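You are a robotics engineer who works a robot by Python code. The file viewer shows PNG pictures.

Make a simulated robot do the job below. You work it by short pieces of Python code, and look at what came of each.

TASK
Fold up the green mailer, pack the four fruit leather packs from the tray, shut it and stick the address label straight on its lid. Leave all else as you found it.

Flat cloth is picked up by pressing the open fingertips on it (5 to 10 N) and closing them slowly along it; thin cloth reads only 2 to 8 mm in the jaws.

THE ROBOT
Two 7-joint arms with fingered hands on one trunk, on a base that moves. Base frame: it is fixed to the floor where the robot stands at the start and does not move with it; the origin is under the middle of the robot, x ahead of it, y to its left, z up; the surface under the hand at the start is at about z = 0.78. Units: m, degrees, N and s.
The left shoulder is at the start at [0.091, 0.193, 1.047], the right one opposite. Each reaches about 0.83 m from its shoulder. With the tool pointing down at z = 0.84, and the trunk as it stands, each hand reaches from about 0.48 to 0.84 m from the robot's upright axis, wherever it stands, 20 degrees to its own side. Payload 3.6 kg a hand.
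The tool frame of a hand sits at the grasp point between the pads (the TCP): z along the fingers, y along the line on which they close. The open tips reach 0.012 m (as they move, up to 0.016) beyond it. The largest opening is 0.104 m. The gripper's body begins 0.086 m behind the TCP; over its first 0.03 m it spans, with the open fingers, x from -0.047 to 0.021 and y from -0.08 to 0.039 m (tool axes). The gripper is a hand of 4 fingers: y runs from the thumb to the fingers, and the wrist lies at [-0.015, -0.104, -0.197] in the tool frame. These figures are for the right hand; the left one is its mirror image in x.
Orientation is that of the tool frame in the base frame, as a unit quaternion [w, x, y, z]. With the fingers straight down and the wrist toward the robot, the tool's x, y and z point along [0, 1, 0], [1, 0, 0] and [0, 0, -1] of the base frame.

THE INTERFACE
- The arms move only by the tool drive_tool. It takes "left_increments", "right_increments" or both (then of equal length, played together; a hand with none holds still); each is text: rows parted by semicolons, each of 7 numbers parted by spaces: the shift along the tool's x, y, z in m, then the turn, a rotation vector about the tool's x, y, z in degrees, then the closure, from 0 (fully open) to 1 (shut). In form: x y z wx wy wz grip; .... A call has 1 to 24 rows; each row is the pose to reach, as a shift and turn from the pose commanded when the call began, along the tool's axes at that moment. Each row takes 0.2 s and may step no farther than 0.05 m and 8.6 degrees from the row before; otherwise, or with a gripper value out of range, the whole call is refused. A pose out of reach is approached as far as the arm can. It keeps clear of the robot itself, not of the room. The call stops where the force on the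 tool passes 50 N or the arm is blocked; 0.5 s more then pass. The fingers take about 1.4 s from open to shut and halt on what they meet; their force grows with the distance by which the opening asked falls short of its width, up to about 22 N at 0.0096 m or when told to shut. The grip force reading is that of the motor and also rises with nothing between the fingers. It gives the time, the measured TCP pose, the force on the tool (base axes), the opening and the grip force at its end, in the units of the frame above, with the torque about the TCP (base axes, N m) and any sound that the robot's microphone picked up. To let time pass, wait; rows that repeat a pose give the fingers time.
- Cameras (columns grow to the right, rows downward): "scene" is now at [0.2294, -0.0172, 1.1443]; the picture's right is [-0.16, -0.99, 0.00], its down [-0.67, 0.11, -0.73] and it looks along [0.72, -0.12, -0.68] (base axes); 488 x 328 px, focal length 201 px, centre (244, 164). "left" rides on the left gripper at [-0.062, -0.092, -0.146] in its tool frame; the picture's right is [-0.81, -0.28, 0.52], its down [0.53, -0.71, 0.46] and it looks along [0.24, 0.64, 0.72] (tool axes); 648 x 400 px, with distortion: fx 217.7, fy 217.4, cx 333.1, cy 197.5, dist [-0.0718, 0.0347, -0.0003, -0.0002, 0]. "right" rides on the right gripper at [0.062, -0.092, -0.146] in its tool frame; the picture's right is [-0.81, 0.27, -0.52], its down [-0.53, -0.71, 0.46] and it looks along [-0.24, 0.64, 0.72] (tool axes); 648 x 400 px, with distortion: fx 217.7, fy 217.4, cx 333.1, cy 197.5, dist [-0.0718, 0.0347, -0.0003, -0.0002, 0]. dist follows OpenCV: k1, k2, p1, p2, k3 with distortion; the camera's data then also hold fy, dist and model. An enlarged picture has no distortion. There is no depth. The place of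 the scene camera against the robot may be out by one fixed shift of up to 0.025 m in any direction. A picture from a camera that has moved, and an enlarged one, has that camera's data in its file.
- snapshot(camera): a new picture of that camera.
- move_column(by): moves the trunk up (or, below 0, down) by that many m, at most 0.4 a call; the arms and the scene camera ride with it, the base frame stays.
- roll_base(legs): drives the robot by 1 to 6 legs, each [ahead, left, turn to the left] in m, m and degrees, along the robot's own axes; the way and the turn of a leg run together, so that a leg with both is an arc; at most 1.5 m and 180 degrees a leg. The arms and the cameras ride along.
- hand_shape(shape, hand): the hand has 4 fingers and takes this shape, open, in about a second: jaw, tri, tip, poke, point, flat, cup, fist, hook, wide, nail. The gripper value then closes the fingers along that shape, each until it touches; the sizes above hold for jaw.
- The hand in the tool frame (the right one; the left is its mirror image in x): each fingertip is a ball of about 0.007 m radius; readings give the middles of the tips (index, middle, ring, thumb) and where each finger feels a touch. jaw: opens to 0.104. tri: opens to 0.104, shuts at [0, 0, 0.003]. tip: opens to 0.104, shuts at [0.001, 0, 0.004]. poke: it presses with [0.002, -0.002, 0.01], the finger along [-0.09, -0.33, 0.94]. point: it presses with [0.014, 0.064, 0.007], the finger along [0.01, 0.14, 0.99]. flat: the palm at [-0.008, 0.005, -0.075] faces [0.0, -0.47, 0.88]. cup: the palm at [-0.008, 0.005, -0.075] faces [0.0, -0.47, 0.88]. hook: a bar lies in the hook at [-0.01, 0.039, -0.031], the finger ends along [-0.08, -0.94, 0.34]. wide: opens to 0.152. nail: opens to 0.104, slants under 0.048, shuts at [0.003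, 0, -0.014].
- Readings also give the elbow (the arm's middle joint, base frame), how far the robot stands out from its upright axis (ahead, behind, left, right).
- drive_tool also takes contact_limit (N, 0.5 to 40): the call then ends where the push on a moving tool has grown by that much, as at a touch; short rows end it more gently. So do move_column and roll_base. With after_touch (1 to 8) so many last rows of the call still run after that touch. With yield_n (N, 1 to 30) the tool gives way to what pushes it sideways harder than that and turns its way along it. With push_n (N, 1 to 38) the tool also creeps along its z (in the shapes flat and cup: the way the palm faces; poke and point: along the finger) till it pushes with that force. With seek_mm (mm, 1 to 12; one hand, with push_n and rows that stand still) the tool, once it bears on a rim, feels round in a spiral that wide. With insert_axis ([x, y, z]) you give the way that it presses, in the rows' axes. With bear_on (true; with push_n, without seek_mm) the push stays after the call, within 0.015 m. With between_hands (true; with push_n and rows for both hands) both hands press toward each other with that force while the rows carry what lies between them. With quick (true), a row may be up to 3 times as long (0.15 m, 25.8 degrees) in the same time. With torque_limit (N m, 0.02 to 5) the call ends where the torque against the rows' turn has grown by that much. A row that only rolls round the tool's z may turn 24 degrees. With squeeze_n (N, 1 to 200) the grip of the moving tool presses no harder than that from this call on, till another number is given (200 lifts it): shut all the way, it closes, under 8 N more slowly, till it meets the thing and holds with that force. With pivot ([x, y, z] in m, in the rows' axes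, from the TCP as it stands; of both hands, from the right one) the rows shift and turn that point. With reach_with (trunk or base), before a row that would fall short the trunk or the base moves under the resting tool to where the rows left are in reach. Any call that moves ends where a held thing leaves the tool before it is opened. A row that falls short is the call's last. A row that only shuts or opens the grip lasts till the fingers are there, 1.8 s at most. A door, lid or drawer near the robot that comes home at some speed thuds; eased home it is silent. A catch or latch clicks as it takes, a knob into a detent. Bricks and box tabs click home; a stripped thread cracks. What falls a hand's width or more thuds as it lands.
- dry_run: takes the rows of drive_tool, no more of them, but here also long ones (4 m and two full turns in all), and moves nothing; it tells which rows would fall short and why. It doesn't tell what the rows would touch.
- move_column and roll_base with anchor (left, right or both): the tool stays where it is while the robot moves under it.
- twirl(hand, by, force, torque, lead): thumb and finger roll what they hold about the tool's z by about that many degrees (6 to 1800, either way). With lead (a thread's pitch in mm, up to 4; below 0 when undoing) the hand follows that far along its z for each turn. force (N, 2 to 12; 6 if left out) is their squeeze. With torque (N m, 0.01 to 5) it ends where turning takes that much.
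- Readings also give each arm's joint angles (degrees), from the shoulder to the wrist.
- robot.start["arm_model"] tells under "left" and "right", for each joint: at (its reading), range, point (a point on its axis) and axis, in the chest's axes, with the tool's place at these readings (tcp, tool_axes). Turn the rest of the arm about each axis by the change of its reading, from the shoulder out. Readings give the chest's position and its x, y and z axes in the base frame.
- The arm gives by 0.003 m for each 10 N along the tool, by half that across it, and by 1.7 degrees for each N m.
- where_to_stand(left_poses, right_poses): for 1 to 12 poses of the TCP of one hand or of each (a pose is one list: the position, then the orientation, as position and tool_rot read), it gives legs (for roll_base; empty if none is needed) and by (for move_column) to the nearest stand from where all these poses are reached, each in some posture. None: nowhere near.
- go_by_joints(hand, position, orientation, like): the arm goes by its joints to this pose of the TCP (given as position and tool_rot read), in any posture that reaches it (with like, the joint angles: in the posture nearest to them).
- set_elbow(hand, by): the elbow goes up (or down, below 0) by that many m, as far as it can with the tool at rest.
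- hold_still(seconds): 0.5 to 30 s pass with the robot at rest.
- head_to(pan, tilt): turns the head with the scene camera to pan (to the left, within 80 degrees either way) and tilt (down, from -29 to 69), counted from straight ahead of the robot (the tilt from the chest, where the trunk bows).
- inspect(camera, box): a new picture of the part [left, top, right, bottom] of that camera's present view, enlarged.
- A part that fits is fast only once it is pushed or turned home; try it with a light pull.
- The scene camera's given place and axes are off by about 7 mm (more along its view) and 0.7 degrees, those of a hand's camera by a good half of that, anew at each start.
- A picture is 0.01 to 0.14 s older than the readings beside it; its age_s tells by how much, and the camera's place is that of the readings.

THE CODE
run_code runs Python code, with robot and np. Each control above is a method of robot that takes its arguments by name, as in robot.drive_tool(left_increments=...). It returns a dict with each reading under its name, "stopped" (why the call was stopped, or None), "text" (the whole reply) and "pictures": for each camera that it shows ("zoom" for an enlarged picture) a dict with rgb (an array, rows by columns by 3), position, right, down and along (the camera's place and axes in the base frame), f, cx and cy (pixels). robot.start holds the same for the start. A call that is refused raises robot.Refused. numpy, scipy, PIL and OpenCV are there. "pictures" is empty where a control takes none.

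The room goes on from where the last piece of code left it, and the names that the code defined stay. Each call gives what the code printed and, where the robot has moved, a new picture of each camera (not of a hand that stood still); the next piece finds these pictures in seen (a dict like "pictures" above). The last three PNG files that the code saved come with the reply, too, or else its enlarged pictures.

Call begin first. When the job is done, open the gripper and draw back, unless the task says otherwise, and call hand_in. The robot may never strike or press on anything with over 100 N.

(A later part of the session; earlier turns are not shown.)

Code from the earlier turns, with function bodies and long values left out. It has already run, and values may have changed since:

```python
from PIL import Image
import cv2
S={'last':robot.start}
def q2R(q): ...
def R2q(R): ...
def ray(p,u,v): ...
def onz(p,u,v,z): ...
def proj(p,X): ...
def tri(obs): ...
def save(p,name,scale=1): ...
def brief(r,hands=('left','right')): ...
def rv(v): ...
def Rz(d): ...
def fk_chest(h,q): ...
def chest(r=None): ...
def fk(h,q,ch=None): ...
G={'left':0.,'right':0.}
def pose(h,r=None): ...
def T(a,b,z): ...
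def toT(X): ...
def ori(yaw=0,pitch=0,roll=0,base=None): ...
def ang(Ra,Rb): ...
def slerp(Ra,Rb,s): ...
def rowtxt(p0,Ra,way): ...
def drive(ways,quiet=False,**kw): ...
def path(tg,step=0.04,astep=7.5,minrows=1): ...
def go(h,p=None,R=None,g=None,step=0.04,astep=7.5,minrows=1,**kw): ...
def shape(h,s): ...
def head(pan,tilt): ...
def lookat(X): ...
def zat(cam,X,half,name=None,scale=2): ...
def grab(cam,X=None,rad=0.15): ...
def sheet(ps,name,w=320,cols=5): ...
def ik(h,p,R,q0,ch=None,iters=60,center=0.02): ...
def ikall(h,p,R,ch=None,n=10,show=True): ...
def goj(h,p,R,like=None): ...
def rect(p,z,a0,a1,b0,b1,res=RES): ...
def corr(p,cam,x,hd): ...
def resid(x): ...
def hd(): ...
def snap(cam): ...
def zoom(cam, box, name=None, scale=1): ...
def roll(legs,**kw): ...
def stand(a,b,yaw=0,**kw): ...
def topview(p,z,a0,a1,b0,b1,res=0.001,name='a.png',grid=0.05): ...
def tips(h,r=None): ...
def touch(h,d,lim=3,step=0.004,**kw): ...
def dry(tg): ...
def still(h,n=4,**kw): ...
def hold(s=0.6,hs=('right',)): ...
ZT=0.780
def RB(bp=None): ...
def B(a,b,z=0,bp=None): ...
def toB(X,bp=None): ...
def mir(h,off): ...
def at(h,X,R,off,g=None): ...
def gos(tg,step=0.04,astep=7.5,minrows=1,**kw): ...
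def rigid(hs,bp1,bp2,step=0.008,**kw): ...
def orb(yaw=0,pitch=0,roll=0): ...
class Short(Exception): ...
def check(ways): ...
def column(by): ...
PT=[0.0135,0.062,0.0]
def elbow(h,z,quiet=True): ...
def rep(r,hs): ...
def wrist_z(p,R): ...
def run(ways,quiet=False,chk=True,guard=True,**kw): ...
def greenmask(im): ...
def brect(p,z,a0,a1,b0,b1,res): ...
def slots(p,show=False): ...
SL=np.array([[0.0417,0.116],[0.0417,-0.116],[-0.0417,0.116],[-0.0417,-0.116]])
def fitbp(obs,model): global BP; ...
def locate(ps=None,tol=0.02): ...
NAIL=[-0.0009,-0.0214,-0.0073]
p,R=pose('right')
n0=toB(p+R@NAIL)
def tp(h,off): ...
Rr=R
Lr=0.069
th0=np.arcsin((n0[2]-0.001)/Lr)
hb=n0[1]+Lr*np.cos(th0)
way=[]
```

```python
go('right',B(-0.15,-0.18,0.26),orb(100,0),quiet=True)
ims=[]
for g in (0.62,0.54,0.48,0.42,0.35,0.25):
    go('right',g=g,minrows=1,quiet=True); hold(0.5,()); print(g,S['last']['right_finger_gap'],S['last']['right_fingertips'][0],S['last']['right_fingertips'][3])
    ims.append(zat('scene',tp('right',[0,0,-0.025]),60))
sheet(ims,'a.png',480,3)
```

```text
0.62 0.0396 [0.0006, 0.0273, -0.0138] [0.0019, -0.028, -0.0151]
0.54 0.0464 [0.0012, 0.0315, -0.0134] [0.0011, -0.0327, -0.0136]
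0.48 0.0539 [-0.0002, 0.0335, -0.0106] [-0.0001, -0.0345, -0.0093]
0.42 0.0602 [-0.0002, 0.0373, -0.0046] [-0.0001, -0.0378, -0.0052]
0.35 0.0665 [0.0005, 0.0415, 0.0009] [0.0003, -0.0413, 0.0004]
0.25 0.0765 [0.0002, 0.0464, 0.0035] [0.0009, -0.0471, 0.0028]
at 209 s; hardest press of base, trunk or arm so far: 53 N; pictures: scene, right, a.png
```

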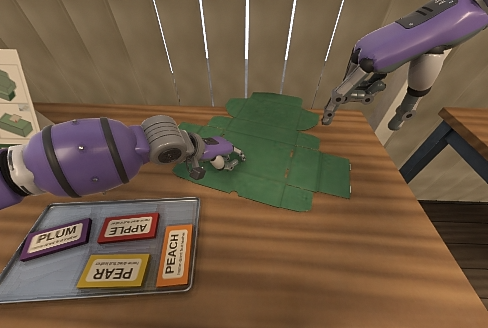

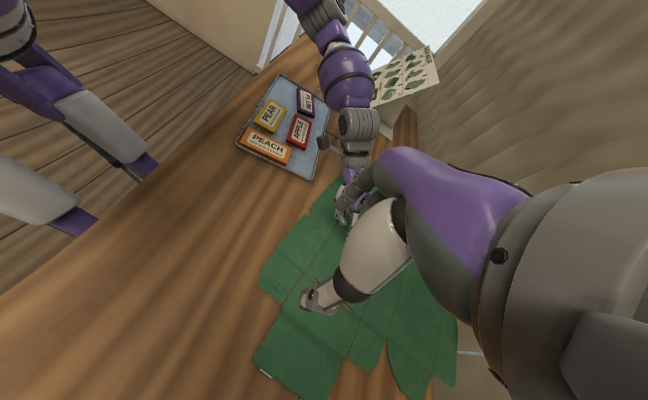

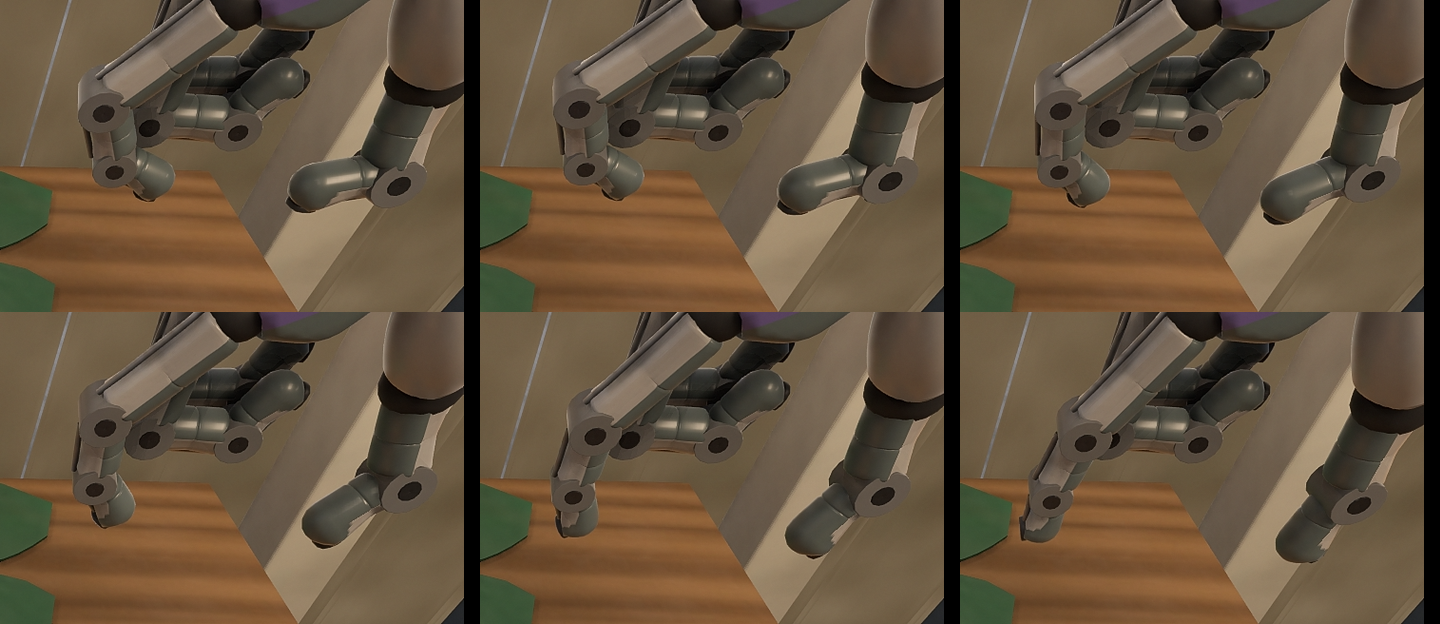

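```python
go('left',pose('left')[0]+[0,0,0.05],quiet=True)
go('right',g=0.50,quiet=True)
locate([zat('scene',B(0,0),80)])
def press(h,X,R,off,f=8,hover=0.05):
    X=np.array(X)
    gos({h:[at(h,X+[0,0,hover],R,off),at(h,X+[0,0,0.015],R,off)]},quiet=True)
    touch(h,[0,0,-0.014],lim=2.5,step=0.002,quiet=True)
    still(h,6,push_n=f,bear_on=True)
press('left',B(-0.115,0.03,0.0),orb(-40,0),PT,f=9); print(toB(tips('left'))[0],S['last']['left_fingertips'][0])
NT=np.array(S['last']['right_fingertips'][3]); print(NT)
Rr=orb(90,5)
gos({'right':[at('right',B(-0.112,-0.208,0.06),Rr,NT),at('right',B(-0.112,-0.208,0.018),Rr,NT)]},quiet=True)
touch('right',[0,0,-0.02],lim=2,step=0.002); print(toB(tips('right')), S['last'].get('right_touch'),S['last']['right_fingertips'])
go('right',pose('right')[0]+[0,0,-0.001],minrows=2); hold(0.6,('right','left')); print(S['last'].get('right_touch'))
for i in range(3):
    go('right',pose('right')[0]+RB()@[0,0.006,0],step=0.002,contact_limit=6,quiet=True); hold(0.5,('right',)); print(toB(tips('right'))[3],S['last'].get('right_touch'))
zat('scene',tips('right')[3],35,'a.png');
```

```text
BP [  0.9004  -0.4491 -17.0631] n 2 res mm [0.1 0.1]
[214.3] L T=[ 0.7781 -0.3266  0.7889] F=[2.  1.3 2.4] gap=0.0 J=[97, 52, -85, 102, 77, -43, -8] ez=1.05 touch=i
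   STOP stopped in row 6 (left hand): the force on the tool changed by as much as was asked; the commanded pose now li
[215.9] L T=[ 0.7779 -0.3286  0.7871] Fm=[-0.7  2.4  6.5] gap=0.0 J=[97, 52, -85, 102, 77, -42, -8] ez=1.04 touch=i
    left_still pressing with: 9
[-0.1133  0.0284  0.0075] [-0.0136, 0.0627, 0.0005]
[-0.0008 -0.0343 -0.0129]
[221.6] R T=[ 0.7429 -0.5816  0.7795] F=[-1.2 -0.5  0. ] gap=0.0517 J=[84, 56, -71, 102, 94, -47, -41] ez=1.02 touch=t
   STOP stopped in row 7 (right hand): the force on the tool changed by as much as was asked; the commanded pose now l
    left_still pressing with: 9
[[-0.1113 -0.1408  0.0132]
 [-0.1025 -0.1811  0.046 ]
 [-0.087  -0.1844  0.0528]
 [-0.1109 -0.2082  0.0094]] [None, None, None, [-0.0034, -0.0294, -0.0027]] [[-0.0003, 0.0332, -0.0109], [-0.0092, -0.0042, -0.047], [-0.0247, -0.0068, -0.0541], [-0.0008, -0.0343, -0.0129]]
[222.2] R T=[ 0.7433 -0.5816  0.7794] F=[-0.3 -0.7  2.2] gap=0.0516 J=[84, 56, -71, 102, 94, -47, -41] ez=1.02 touch=t
    left_still pressing with: 9
[222.8] R T=[ 0.7434 -0.5815  0.7794] Fm=[-0.5 -0.   2. ] gap=0.0516 J=[84, 56, -71, 102, 94, -47, -41] ez=1.02 touch=t
[222.8] L T=[ 0.7795 -0.3288  0.7867] Fm=[-0.6  0.9  8.5] gap=0.0002 J=[96, 52, -85, 102, 78, -42, -8] ez=1.05 touch=i
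    left_still pressing with: 9
[None, None, None, [-0.0028, -0.0305, -0.0032]]
[224.3] R T=[ 0.7463 -0.5758  0.7798] Fm=[-0.5 -1.4  3.4] gap=0.0526 J=[84, 54, -71, 101, 93, -47, -40] ez=1.02 touch=t
    left_still pressing with: 9
[-0.1093 -0.2016  0.0098] [None, None, None, [-0.0027, -0.0307, -0.003]]
[225.9] R T=[ 0.7483 -0.5712  0.7791] Fm=[-0.2 -1.4  3.6] gap=0.0517 J=[84, 54, -71, 101, 92, -47, -39] ez=1.01 touch=t
    left_still pressing with: 9
[-0.1115 -0.1964  0.0087] [None, None, None, [-0.0017, -0.03, -0.0035]]
[227.6] R T=[ 0.7484 -0.5695  0.7796] F=[ 0.3 -4.7  2.1] gap=0.0517 J=[84, 53, -71, 101, 91, -48, -38] ez=1.01 touch=t
   STOP stopped in row 3 (right hand): the force on the tool changed by as much as was asked; the commanded pose now l
    left_still pressing with: 9
[228.1] R T=[ 0.7481 -0.5694  0.7793] Fm=[-0.5 -5.2  1.6] gap=0.0513 J=[84, 53, -71, 101, 92, -47, -38] ez=1.01 touch=t
    left_still pressing with: 9
[-0.113  -0.1949  0.0092] [None, None, None, [0.001, -0.0302, -0.0043]]
at 228 s; hardest press of base, trunk or arm so far: 53 N; pictures: scene, right, left, a.png
```

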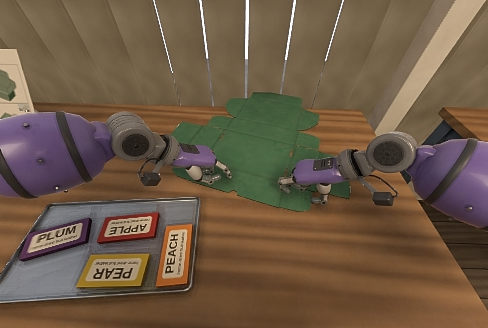

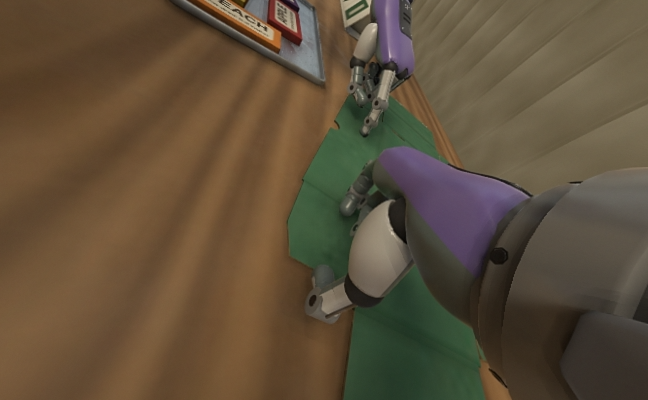

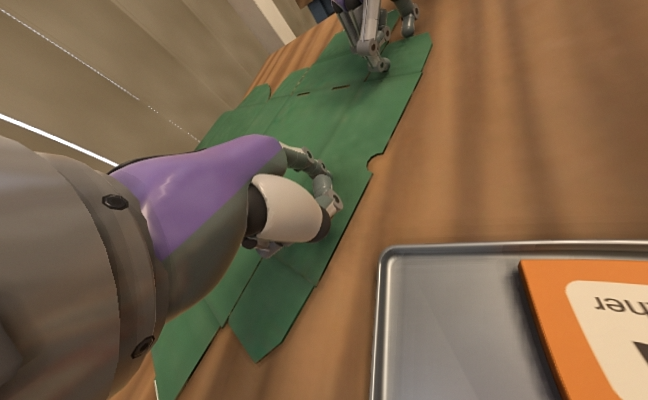

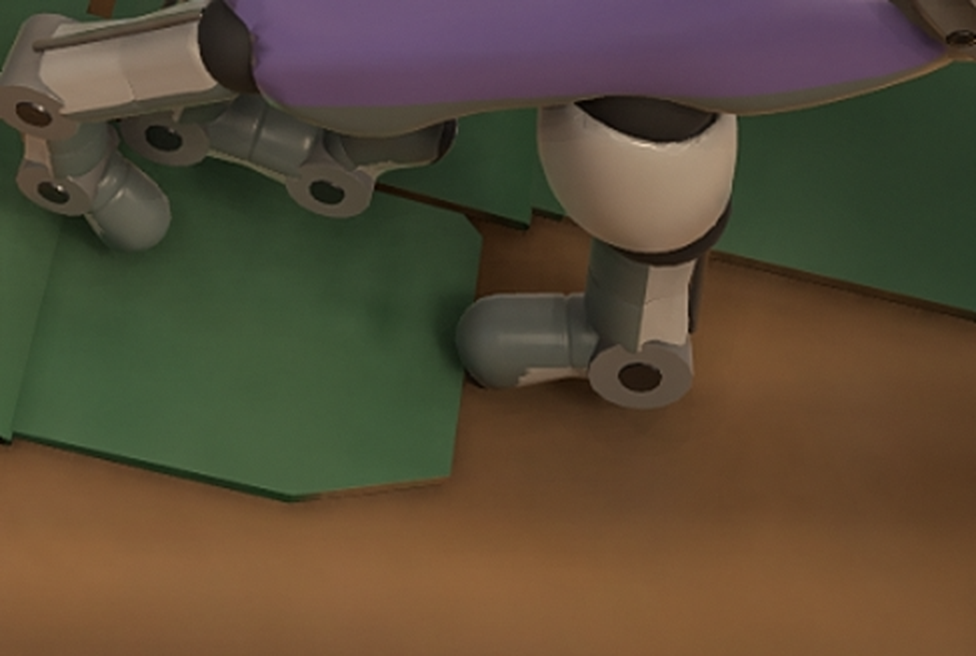

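```python
NAIL=np.array([-0.001,-0.0302,-0.004])
p,R=pose('right'); n0=toB(p+R@NAIL); print(n0)
Lr=0.069; hb=n0[1]+Lr
way=[]
for th in np.arange(1.5,31,1.5):
    t=np.radians(th); way.append(at('right',B(n0[0],hb-Lr*np.cos(t),n0[2]+Lr*np.sin(t)),R,NAIL,G['right']))
ax=(R.T@RB()@[0,1,0]).tolist()
try:
    drive({'right':way},push_n=3.5,insert_axis=ax)
except robot.Refused as e: print('refused',e)
hold(0.6,('right','left')); print(S['last'].get('right_touch'),toB(tp('right',NAIL)))
zat('scene',tips('right')[3],60,'a.png');
```

```text
[-0.1092 -0.1902  0.0007]
[232.6] R T=[ 0.7502 -0.5583  0.8131] F=[-0.8 -1.2  0.1] gap=0.0519 J=[87, 53, -70, 104, 91, -51, -34] ez=1.02
    left_still pressing with: 9
[233.2] R T=[ 0.7506 -0.5583  0.8132] Fm=[ 0.   0.3 -0.3] gap=0.0519 J=[87, 53, -70, 104, 91, -51, -34] ez=1.02
[233.2] L T=[ 0.7783 -0.3291  0.7859] Fm=[-0.1  2.5  8.7] gap=0.0961 J=[96, 52, -85, 102, 77, -42, -8] ez=1.04 touch=i
    left_still pressing with: 9
None [-0.1102 -0.1788  0.0346]
at 233 s; hardest press of base, trunk or arm so far: 53 N; pictures: scene, right, a.png
```

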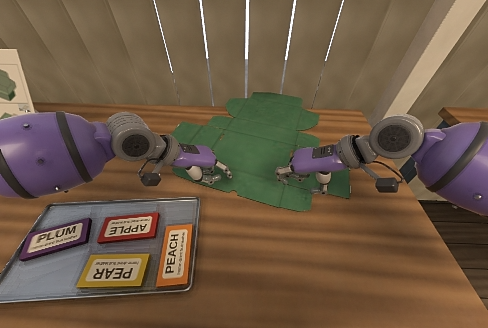

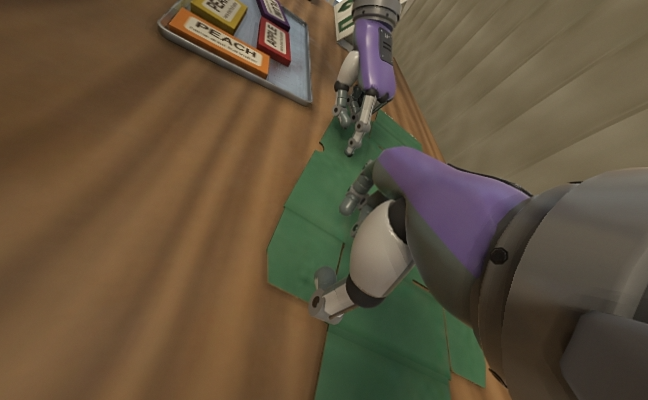

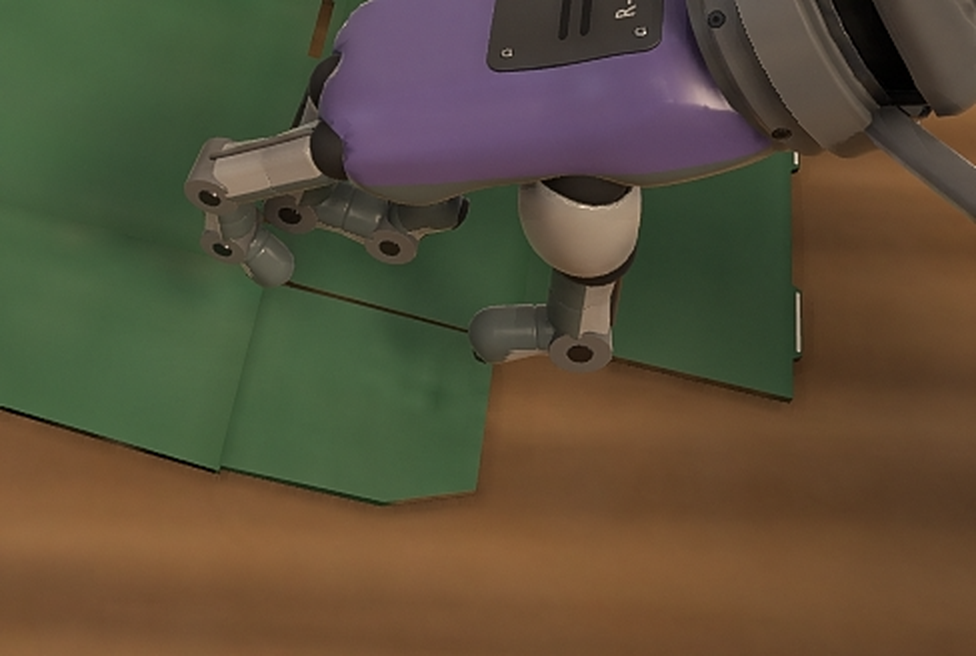

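```python
def mf(h,s=0.5):
    r=robot.hold_still(seconds=s); S['last']=r; return np.array(r[h+'_mean force'])@RB()
locate([zat('scene',B(0,0),80)])
Rr=orb(90,5); 
gos({'right':[at('right',B(-0.112,-0.200,0.035),Rr,NAIL),at('right',B(-0.112,-0.200,0.008),Rr,NAIL)]},quiet=True)
touch('right',[0,0,-0.012],lim=2,step=0.002,quiet=True)
go('right',pose('right')[0]+RB()@[0,0.016,-0.0005],step=0.002,contact_limit=5,quiet=True)
print(mf('right'),toB(tp('right',NAIL)),S['last'].get('right_touch'))
ims=[]
for i in range(9):
    F=np.array(S['last']['right_mean force'])@RB()
    n=toB(tp('right',NAIL)); th=np.arcsin(min(0.9,n[2]/0.069))
    db=np.clip((3.5+F[1])*0.0004,-0.0003,0.0015)+0.003*np.tan(th)
    go('right',pose('right')[0]+RB()@[0,db,0.003],minrows=2,quiet=True)
    F=mf('right'); tc=S['last'].get('right_touch'); print(np.round(F,2),toB(tp('right',NAIL)),tc and tc[3])
    ims.append(zat('left',tp('right',NAIL),45))
    if not tc: break
sheet(ims,'a.png',430,3)
```

```text
BP [  0.9002  -0.4482 -17.1056] n 2 res mm [0.1 0.1]
[235.9] R T=[ 0.7416 -0.5773  0.7786] F=[-0.2 -0.8  1.3] gap=0.0518 J=[82, 55, -69, 102, 92, -48, -40] ez=1.01 touch=t
   STOP stopped in row 6 (right hand): the force on the tool changed by as much as was asked; the commanded pose now l
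    left_still pressing with: 9
[238.1] R T=[ 0.7462 -0.5686  0.7791] F=[ 0.8 -3.   2.6] gap=0.0526 J=[83, 53, -70, 102, 91, -48, -38] ez=1.01 touch=t
   STOP stopped in row 8 (right hand): the force on the tool changed by as much as was asked; the commanded pose now l
    left_still pressing with: 9
[ 0.7461 -2.504   2.52  ] [-0.1106 -0.191   0.0006] [None, None, None, [-0.0005, -0.0301, -0.0051]]
[ 0.41 -3.7  -0.13] [-0.1099 -0.1892  0.0023] [-0.0022, -0.0309, -0.0041]
[ 0.75 -2.45 -0.09] [-0.1116 -0.1902  0.0067] [-0.001, -0.0301, -0.004]
[-0.07 -2.13 -0.01] [-0.1118 -0.1897  0.0086] [-0.0012, -0.0296, -0.0033]
[-1.13 -2.73  0.07] [-0.1113 -0.1894  0.0123] [0.0, -0.0298, -0.0045]
[-0.44 -4.72  0.42] [-0.1115 -0.1898  0.0144] [-0.0006, -0.0309, -0.0029]
[-0.91 -4.18  0.02] [-0.112  -0.1878  0.0168] [-0.0011, -0.0302, -0.0032]
[ 0.17 -5.03  0.29] [-0.1105 -0.1877  0.0196] [-0.0008, -0.0305, -0.0036]
[ 0.09 -5.21  0.47] [-0.1122 -0.1876  0.025 ] [-0.0012, -0.0301, -0.0038]
[-0.31 -4.14  0.62] [-0.1122 -0.1851  0.0276] [-0.0011, -0.0296, -0.0033]
at 250 s; hardest press of base, trunk or arm so far: 53 N; pictures: scene, right, a.png
```

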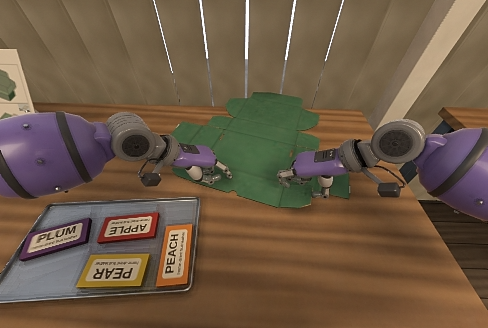

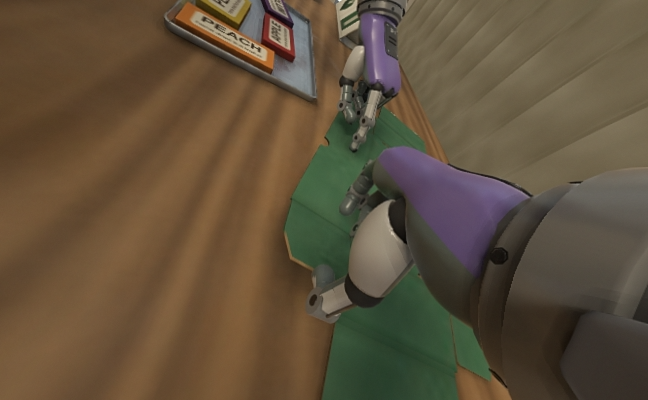

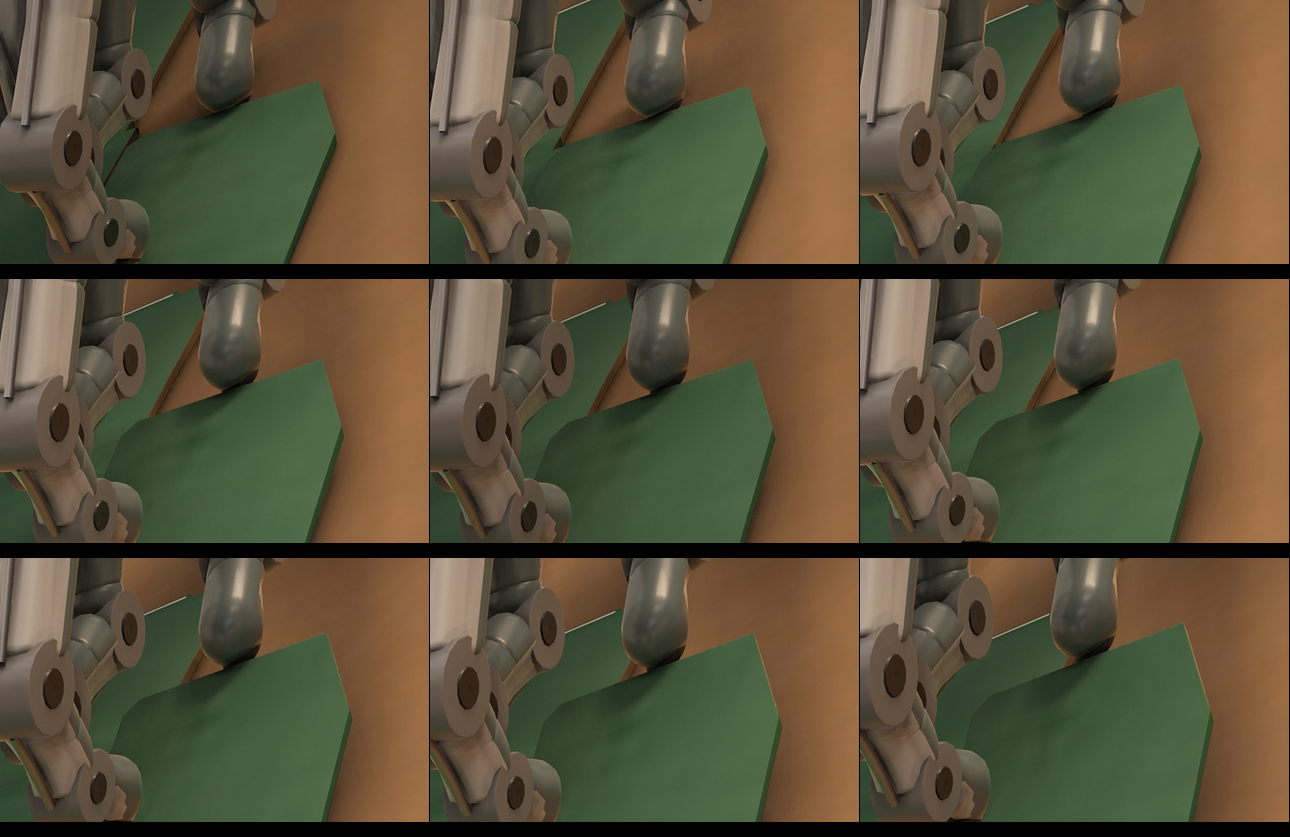

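```python
hb=-0.1215
R=pose('right')[1]
for i in range(14):
    F=np.array(S['last']['right_mean force'])@RB()
    n=toB(tp('right',NAIL)); v=np.array([hb-n[1],n[2]-0.001]); th=np.arctan2(v[1],v[0]); rr=np.linalg.norm(v)
    Fr=-F[1]*np.cos(th)+F[2]*np.sin(th); Pp=-F[1]*np.sin(th)-F[2]*np.cos(th)
    print(f'th {np.degrees(th):.1f} r {rr:.4f} Fr {Fr:.2f} P {Pp:.2f}',S['last'].get('right_touch'))
    if not S['last'].get('right_touch') or th>np.radians(64): break
    th2=th+np.radians(3.5); r2=rr-np.clip((5-Fr)*0.0004,-0.0003,0.001)
    Rn=RB()@rv([np.radians(-2.5),0,0])@RB().T@pose('right')[1]
    gos({'right':[at('right',B(n[0],hb-r2*np.cos(th2),0.001+r2*np.sin(th2)),Rn,NAIL)]},minrows=3,quiet=True)
    mf('right')
zat('left',tp('right',NAIL),80,'a.png');
```

```text
th 22.7 r 0.0690 Fr 4.06 P 1.03 [None, None, None, [-0.0011, -0.0296, -0.0033]]
th 25.3 r 0.0697 Fr 2.84 P 0.42 [None, None, None, [-0.0007, -0.0307, -0.0021]]
th 29.7 r 0.0696 Fr 4.74 P 1.28 [None, None, None, [-0.0011, -0.0311, -0.0031]]
th 32.6 r 0.0698 Fr 7.47 P 1.14 [None, None, None, [-0.0009, -0.0305, -0.0032]]
th 37.0 r 0.0708 Fr 8.01 P 1.54 [None, None, None, [-0.0004, -0.029, -0.0048]]
th 39.9 r 0.0696 Fr 7.66 P 1.11 [None, None, None, [-0.0016, -0.0308, -0.0029]]
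th 43.5 r 0.0713 Fr 6.27 P 1.62 [None, None, None, [-0.001, -0.0309, -0.0046]]
th 47.4 r 0.0707 Fr 5.82 P 0.84 [None, None, None, [-0.0017, -0.0299, -0.0039]]
th 51.9 r 0.0709 Fr 5.86 P 1.20 [None, None, None, [-0.0009, -0.0304, -0.0031]]
th 54.9 r 0.0726 Fr 7.40 P 0.91 [None, None, None, [-0.0008, -0.03, -0.0032]]
th 58.1 r 0.0717 Fr 5.57 P 0.99 [None, None, None, [-0.0015, -0.0301, -0.0025]]
th 62.9 r 0.0723 Fr 7.89 P 1.13 [None, None, None, [-0.0008, -0.0301, -0.0037]]
th 67.1 r 0.0708 Fr 7.20 P 1.37 [None, None, None, [-0.001, -0.0314, -0.003]]
at 268 s; hardest press of base, trunk or arm so far: 53 N; pictures: scene, right, left, a.png
```

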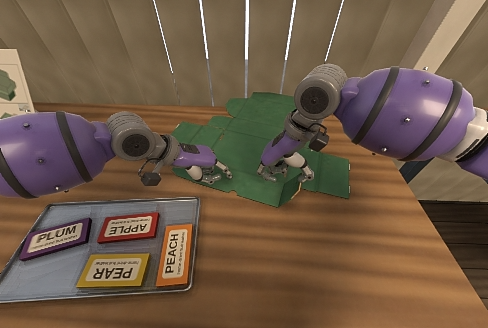

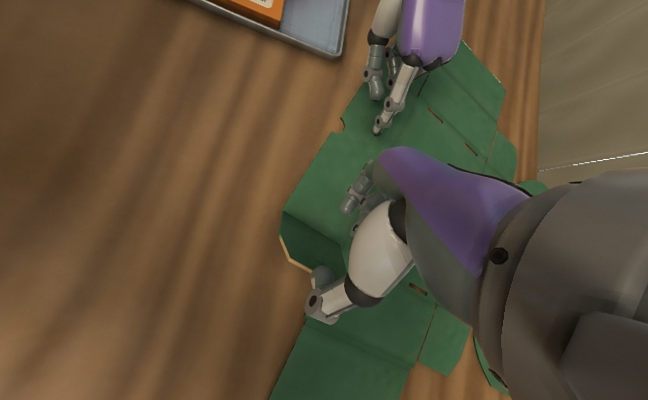

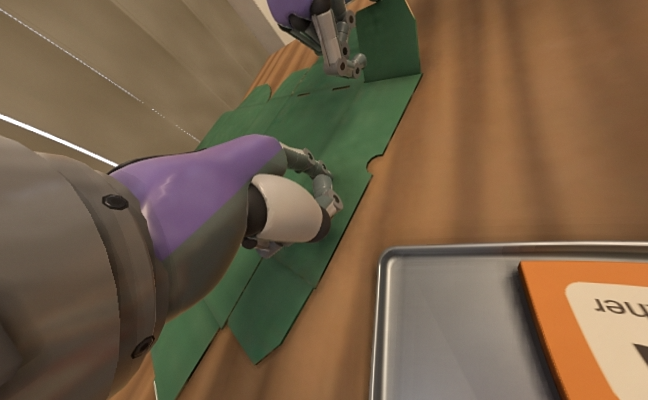

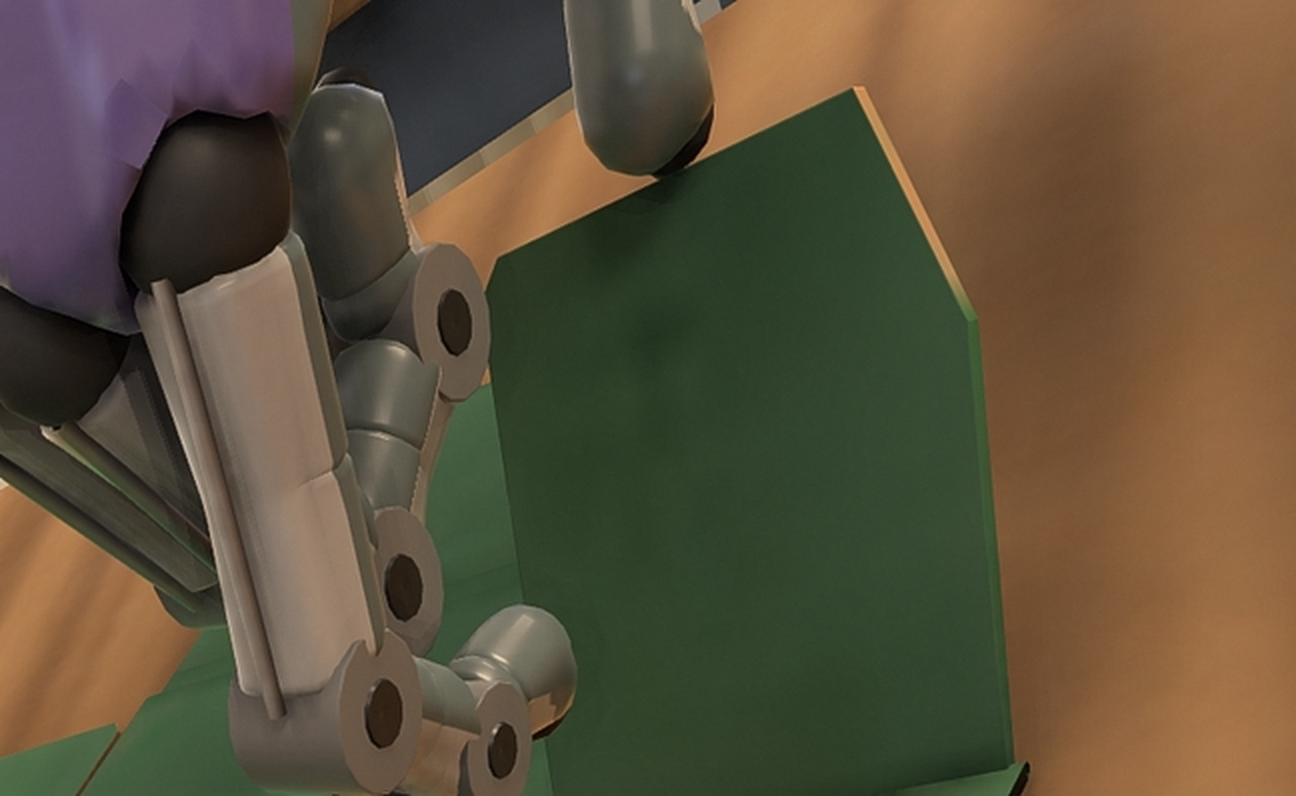

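```python
go('right',pose('right')[0]+RB()@[0,-0.006,0.012],step=0.003,quiet=True)
go('right',B(-0.12,-0.22,0.16),orb(80,0),quiet=True)
bp0=[0.9644,-0.3555,-17.3]
for n,(x,y) in dict(fFL=(355,903),fFR=(808,1037),e0=(856,897),e1=(985,935),e2=(989,945),e3=(960,1047),e4=(903,1057),s1=(1010,938),s2=(1100,633),i0=(1022,936),i1=(1168,972),i2=(1253,693),i3=(1108,645),be1=(1087,620),be2=(1118,517),be3=(1078,475),be4=(990,448),lid0=(980,433),lid1=(1057,150),d1=(1173,238),d2=(1143,350),d3=(1080,405),d4=(1030,432),lidL=(548,303),Li1=(88,645),Li2=(172,367),Ls=(240,708),eL=(220,820),tuck=(1078,55)).items():
    print(n,np.round(toB(T(1.3-y*0.0005,-0.02-x*0.0005,ZT),bp0)[:2],4).tolist(),end='; ')
p=zat('scene',B(0.08,0),140); save(brect(p,0.002,0.05,0.42,-0.25,0.25,0.0005),'a.png')
zat('scene',B(-0.1,-0.14,0.02),45,'b.png');
```

```text
fFL [-0.1576, 0.1164]; fFR [-0.1543, -0.1198]; e0 [-0.0803, -0.1219]; e1 [-0.0792, -0.1891]; e2 [-0.0834, -0.1925]; e3 [-0.1364, -0.1938]; e4 [-0.1497, -0.1681]; s1 [-0.077, -0.2015]; s2 [0.082, -0.1991]; i0 [-0.0742, -0.2069]; i1 [-0.0697, -0.282]; i2 [0.0761, -0.2811]; i3 [0.0775, -0.2047]; be1 [0.0863, -0.191]; be2 [0.1401, -0.1905]; be3 [0.1542, -0.1651]; be4 [0.154, -0.1191]; lid0 [0.1597, -0.1121]; lid1 [0.3062, -0.1068]; d1 [0.2814, -0.1752]; d2 [0.2235, -0.1776]; d3 [0.1879, -0.1557]; d4 [0.1676, -0.1358]; lidL [0.1575, 0.1135]; Li1 [-0.0742, 0.2822]; Li2 [0.071, 0.2834]; Ls [-0.0817, 0.2003]; eL [-0.1381, 0.1932]; tuck [0.3547, -0.1027];
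at 272 s; hardest press of base, trunk or arm so far: 53 N; pictures: scene, right, left, a.png, b.png
```

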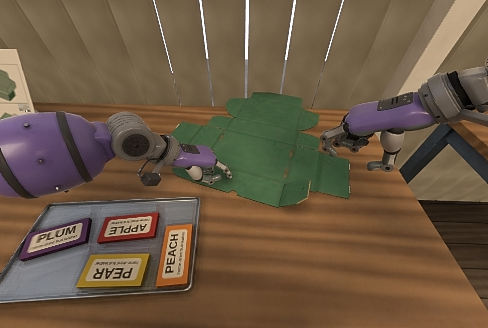

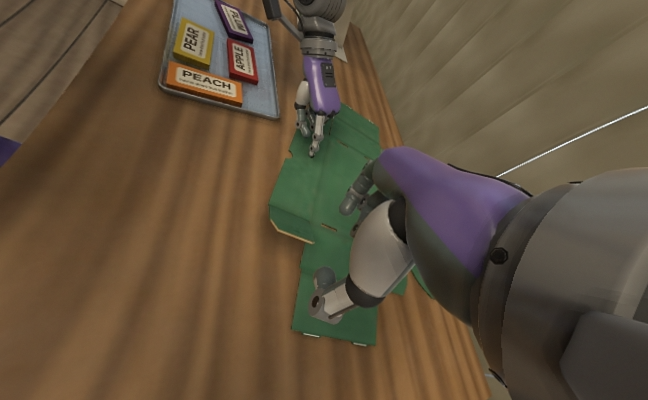

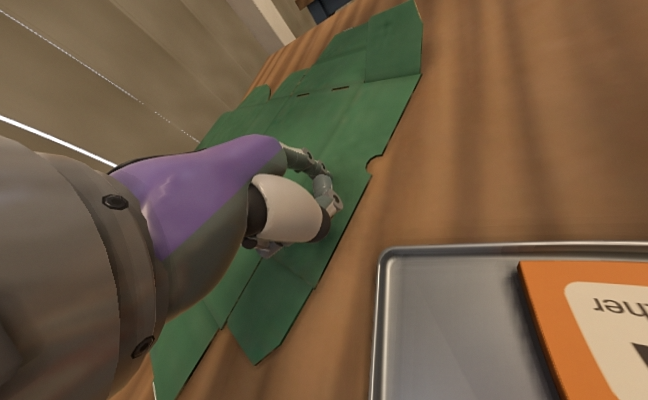

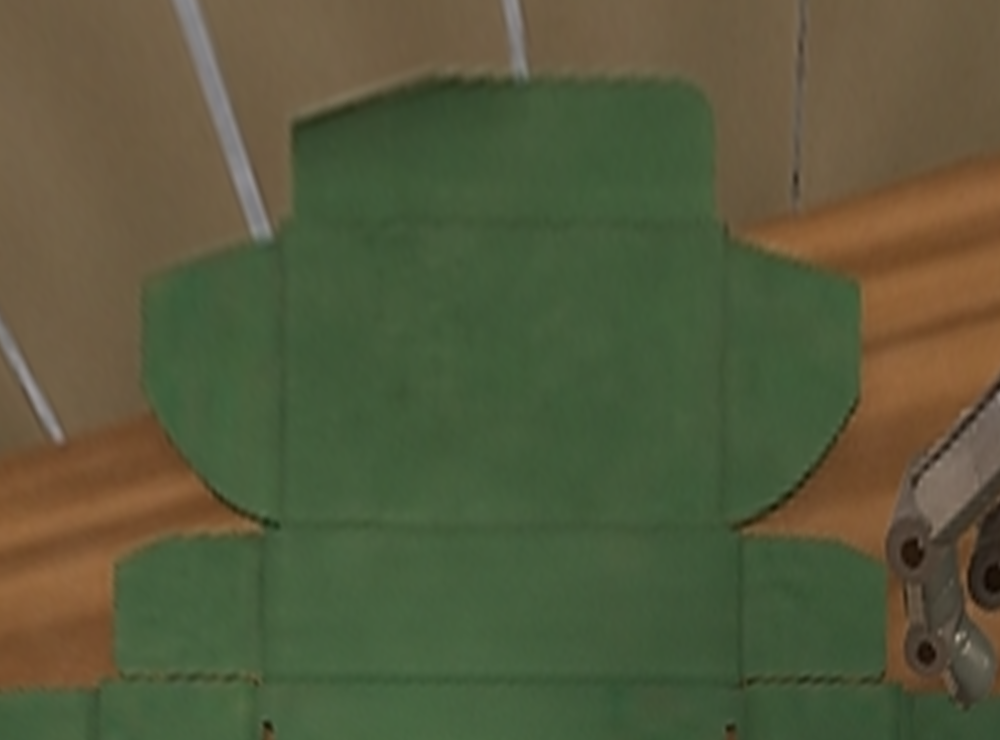

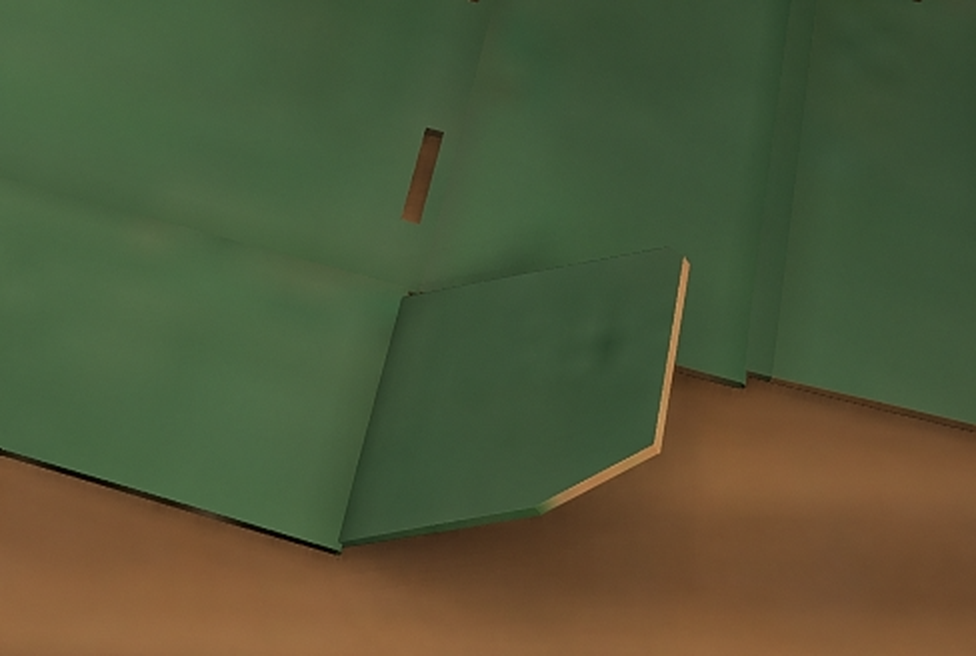

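```python
HA,HB=0.0795,0.1215
def mb(P): return [(a,-b) for a,b in P]
earF=[(-0.082,0.1195),(-0.082,0.189),(-0.085,0.192),(-0.139,0.192),(-0.153,0.167),(-0.153,0.1195)]
earB=[(-a,b) for a,b in earF]
dust=[(0.158,0.1115),(0.168,0.136),(0.188,0.157),(0.223,0.179),(0.279,0.179),(0.302,0.1115)]
outer=[(-HA,HB),(-HA,0.2),(HA,0.2),(HA,HB)]; spine=[(-0.0735,0.2),(-0.0735,0.206),(0.0735,0.206),(0.0735,0.2)]; inner=[(-0.0735,0.206),(-0.0735,0.282),(0.0735,0.282),(0.0735,0.206)]
# name: parent, hinge point, hinge axis (positive folds up), polygon (first and last vertex on the hinge)
PAN={'base':(None,(0,0),(1,0),[(-HA,-HB),(-HA,HB),(HA,HB),(HA,-HB),(-HA,-HB)]),
'F':('base',(-HA,0),(0,1),[(-HA,0.1195),(-0.156,0.1195),(-0.156,-0.1195),(-HA,-0.1195)]),
'K':('base',(HA,0),(0,-1),[(HA,0.1195),(0.157,0.1195),(0.157,-0.1195),(HA,-0.1195)]),
'lid':('K',(0.157,0),(0,-1),[(0.157,0.1115),(0.308,0.1115),(0.308,-0.1115),(0.157,-0.1115)]),
'tuck':('lid',(0.308,0),(0,-1),[(0.308,0.1055),(0.366,0.1055),(0.377,0.101),(0.381,0.09),(0.381,-0.09),(0.377,-0.101),(0.366,-0.1055),(0.308,-0.1055)])}
for s,sg,f in (('L',1,lambda x:x),('R',-1,mb)):
    PAN['eF'+s]=('F',(0,0.1195*sg),(sg,0),f(earF)); PAN['eK'+s]=('K',(0,0.1195*sg),(sg,0),f(earB))
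    PAN['d'+s]=('lid',(0,0.1115*sg),(sg,0),f(dust))
    PAN['o'+s]=('base',(0,HB*sg),(sg,0),f(outer)); PAN['s'+s]=('o'+s,(0,0.2*sg),(sg,0),f(spine)); PAN['i'+s]=('s'+s,(0,0.206*sg),(sg,0),f(inner))
A={k:0. for k in PAN}
ZH=0.0012
def ptf(k,A_=None):
    A_=A_ or A; par,hp,ax,_=PAN[k]
    if par is None: return np.eye(3),np.zeros(3)
    Rp,tp_=ptf(par,A_); Rk=rv(np.array([ax[0],ax[1],0.])*np.radians(A_[k])); h=np.array([hp[0],hp[1],ZH])
    return Rp@Rk, Rp@(h-Rk@h)+tp_
def pp(k,a,b,n=0.,A_=None):
    """box coords of flat-blank point (a,b), n off the inner face"""
    Rk,tk=ptf(k,A_); return Rk@np.array([a,b,ZH+n])+tk
def poly(k,A_=None):
    Rk,tk=ptf(k,A_); P_=np.array([(a,b,ZH) for a,b in PAN[k][3]])@Rk.T+tk; return P_@RB().T+B(0,0,0)
def overlay(p,name=None,scale=2,ks=None):
    im=np.array(Image.fromarray(p['rgb']).resize((int(p['rgb'].shape[1]*scale),int(p['rgb'].shape[0]*scale)),Image.LANCZOS))
    for k in ks or PAN:
        P_=poly(k)
        for i in range(len(P_)-1):
            X=np.linspace(P_[i],P_[i+1],max(2,int(np.linalg.norm(P_[i+1]-P_[i])/0.006))); ok=(X-p['position'])@p['along']>0.02
            for u,v in proj(p,X[ok])*scale:
                if abs(u)<1e4 and abs(v)<1e4: cv2.circle(im,(int(u),int(v)),1,(255,255,0),-1)
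    if name: save(im,name)
    return im
def grads(p):
    if 'gx' not in p:
        f=cv2.GaussianBlur(np.log(p['rgb'].astype(np.float32)+12),(0,0),1.3); p['gx']=cv2.Sobel(f,cv2.CV_32F,1,0)/8; p['gy']=cv2.Sobel(f,cv2.CV_32F,0,1)/8
    return p['gx'],p['gy']
def score(ps,ks,A_):
    s=0
    for p in ps:
        gx,gy=grads(p); H_,W_=gx.shape[:2]
        for k in ks:
            P_=poly(k,A_)
            for i in range(len(P_)-1):
                X=np.linspace(P_[i],P_[i+1],max(2,int(np.linalg.norm(P_[i+1]-P_[i])/0.003)))
                if ((X-p['position'])@p['along']).min()<0.02: continue
                uv=proj(p,X); d=uv[-1]-uv[0]; n=np.array([-d[1],d[0]])/(np.linalg.norm(d)+1e-9)
                u=(uv[:,0]-0.5).round().astype(int);v=(uv[:,1]-0.5).round().astype(int); ok=(u>=0)&(u<W_)&(v>=0)&(v<H_)
                g=np.linalg.norm(gx[v[ok],u[ok]]*n[0]+gy[v[ok],u[ok]]*n[1],axis=1); s+=np.minimum(g,0.06).sum()
    return s
def fitang(ps,k,lo,hi,ks=None,step=1.):
    th=np.arange(lo,hi+1e-6,step); sc=np.array([score(ps,ks or [k],{**A,k:t}) for t in th]); A[k]=float(th[sc.argmax()])
    print(k,A[k],'peak/median',round(sc.max()/np.median(sc),2)); return A[k]
locate()
ps=[zat('scene',B(-0.1,-0.14,0.02),50),zat('left',B(-0.1,-0.14,0.02),60),zat('right',B(-0.1,-0.14,0.02),90)]
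fitang(ps,'eFR',5,70)
sheet([overlay(p,scale=1) for p in ps],'a.png',480,3)
```

```text
BP [  0.9001  -0.4473 -17.1589] n 3 res mm [0.1 0.3 0.3]
eFR 41.0 peak/median 2.66
at 272 s; hardest press of base, trunk or arm so far: 53 N; pictures: a.png
```

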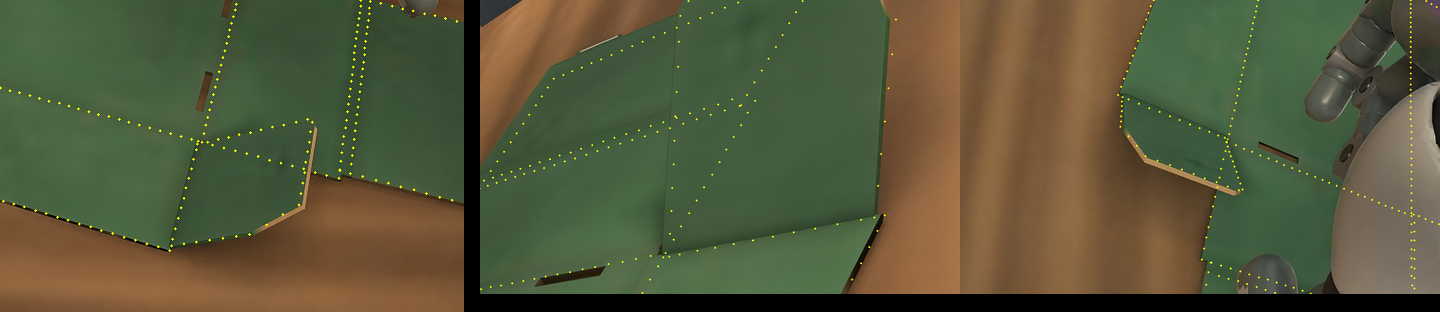

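```python
go('left',pose('left')[0]+[0,0,0.1],quiet=True)
shape('left','jaw'); go('left',g=1.0,quiet=True)
stand(0.305,-0.42,-5)
lookat(B(0,0)); locate()
JT=[0,0,0.003]
print(S['last']['left_fingertips'])
press('left',B(0.015,-0.01,0.0),orb(-45,0),JT,f=20,hover=0.08); hold(0.8,('left',)); print(toB(tips('left')),S['last']['left_fingertips'])
Rr=orb(10,5)
gos({'right':[at('right',B(-0.19,-0.08,0.13),Rr,NAIL),at('right',B(-0.168,-0.03,0.08),Rr,NAIL),at('right',B(-0.168,-0.03,0.01),Rr,NAIL)]})
```

```text
left jaw [[-0.006, 0.0574, 0.0027], [0.0109, 0.051, 0.005], [0.0269, 0.0488, 0.0024], [-0.0011, -0.0554, 0.0035]] 0.093
base T [ 0.3067 -0.4159] -5.099999999999998 None
BP [  0.8999  -0.4475 -17.3051] n 3 res mm [0.1 0.  0.1]
[[-0.0054, 0.0041, 0.0037], [0.0112, 0.0042, 0.0034], [0.0279, 0.0046, -0.0002], [0.0011, -0.0006, 0.0009]]
[283.9] L T=[ 0.9119 -0.4625  0.7946] F=[-0.1 -0.4  0.3] gap=0.0003 J=[101, 26, -83, 75, 81, -47, -12] ez=1.03
   STOP stopped in row 4 (left hand): the force on the tool changed by as much as was asked; the commanded pose now li
[285.2] L T=[ 0.9125 -0.4644  0.794 ] Fm=[-0.6 -0.1 15. ] gap=0.0003 J=[101, 26, -82, 74, 81, -46, -13] ez=1.03 touch=i
    left_still pressing with: 20
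[286.0] L T=[ 0.9125 -0.4644  0.794 ] Fm=[-0.6 -0.1 19.7] gap=0.0003 J=[101, 26, -82, 74, 81, -46, -13] ez=1.03 touch=i
    left_still pressing with: 20
[[ 0.0144 -0.0179  0.011 ]
 [ 0.0281 -0.0078  0.011 ]
 [ 0.0402  0.004   0.0141]
 [ 0.0178 -0.0102  0.0121]] [[-0.0058, 0.0019, 0.0031], [0.011, 0.0044, 0.003], [0.0279, 0.0046, -0.0002], [0.0021, -0.0011, 0.0019]]
[291.1] R T=[ 0.7623 -0.4282  0.7888] F=[ 0.  -0.1 -0.6] gap=0.0527 J=[95, 20, -94, 116, 21, -96, 98] ez=0.99
    left_still pressing with: 20
at 291 s; hardest press of base, trunk or arm so far: 53 N; pictures: scene, right, left, 509_zoom.png
```

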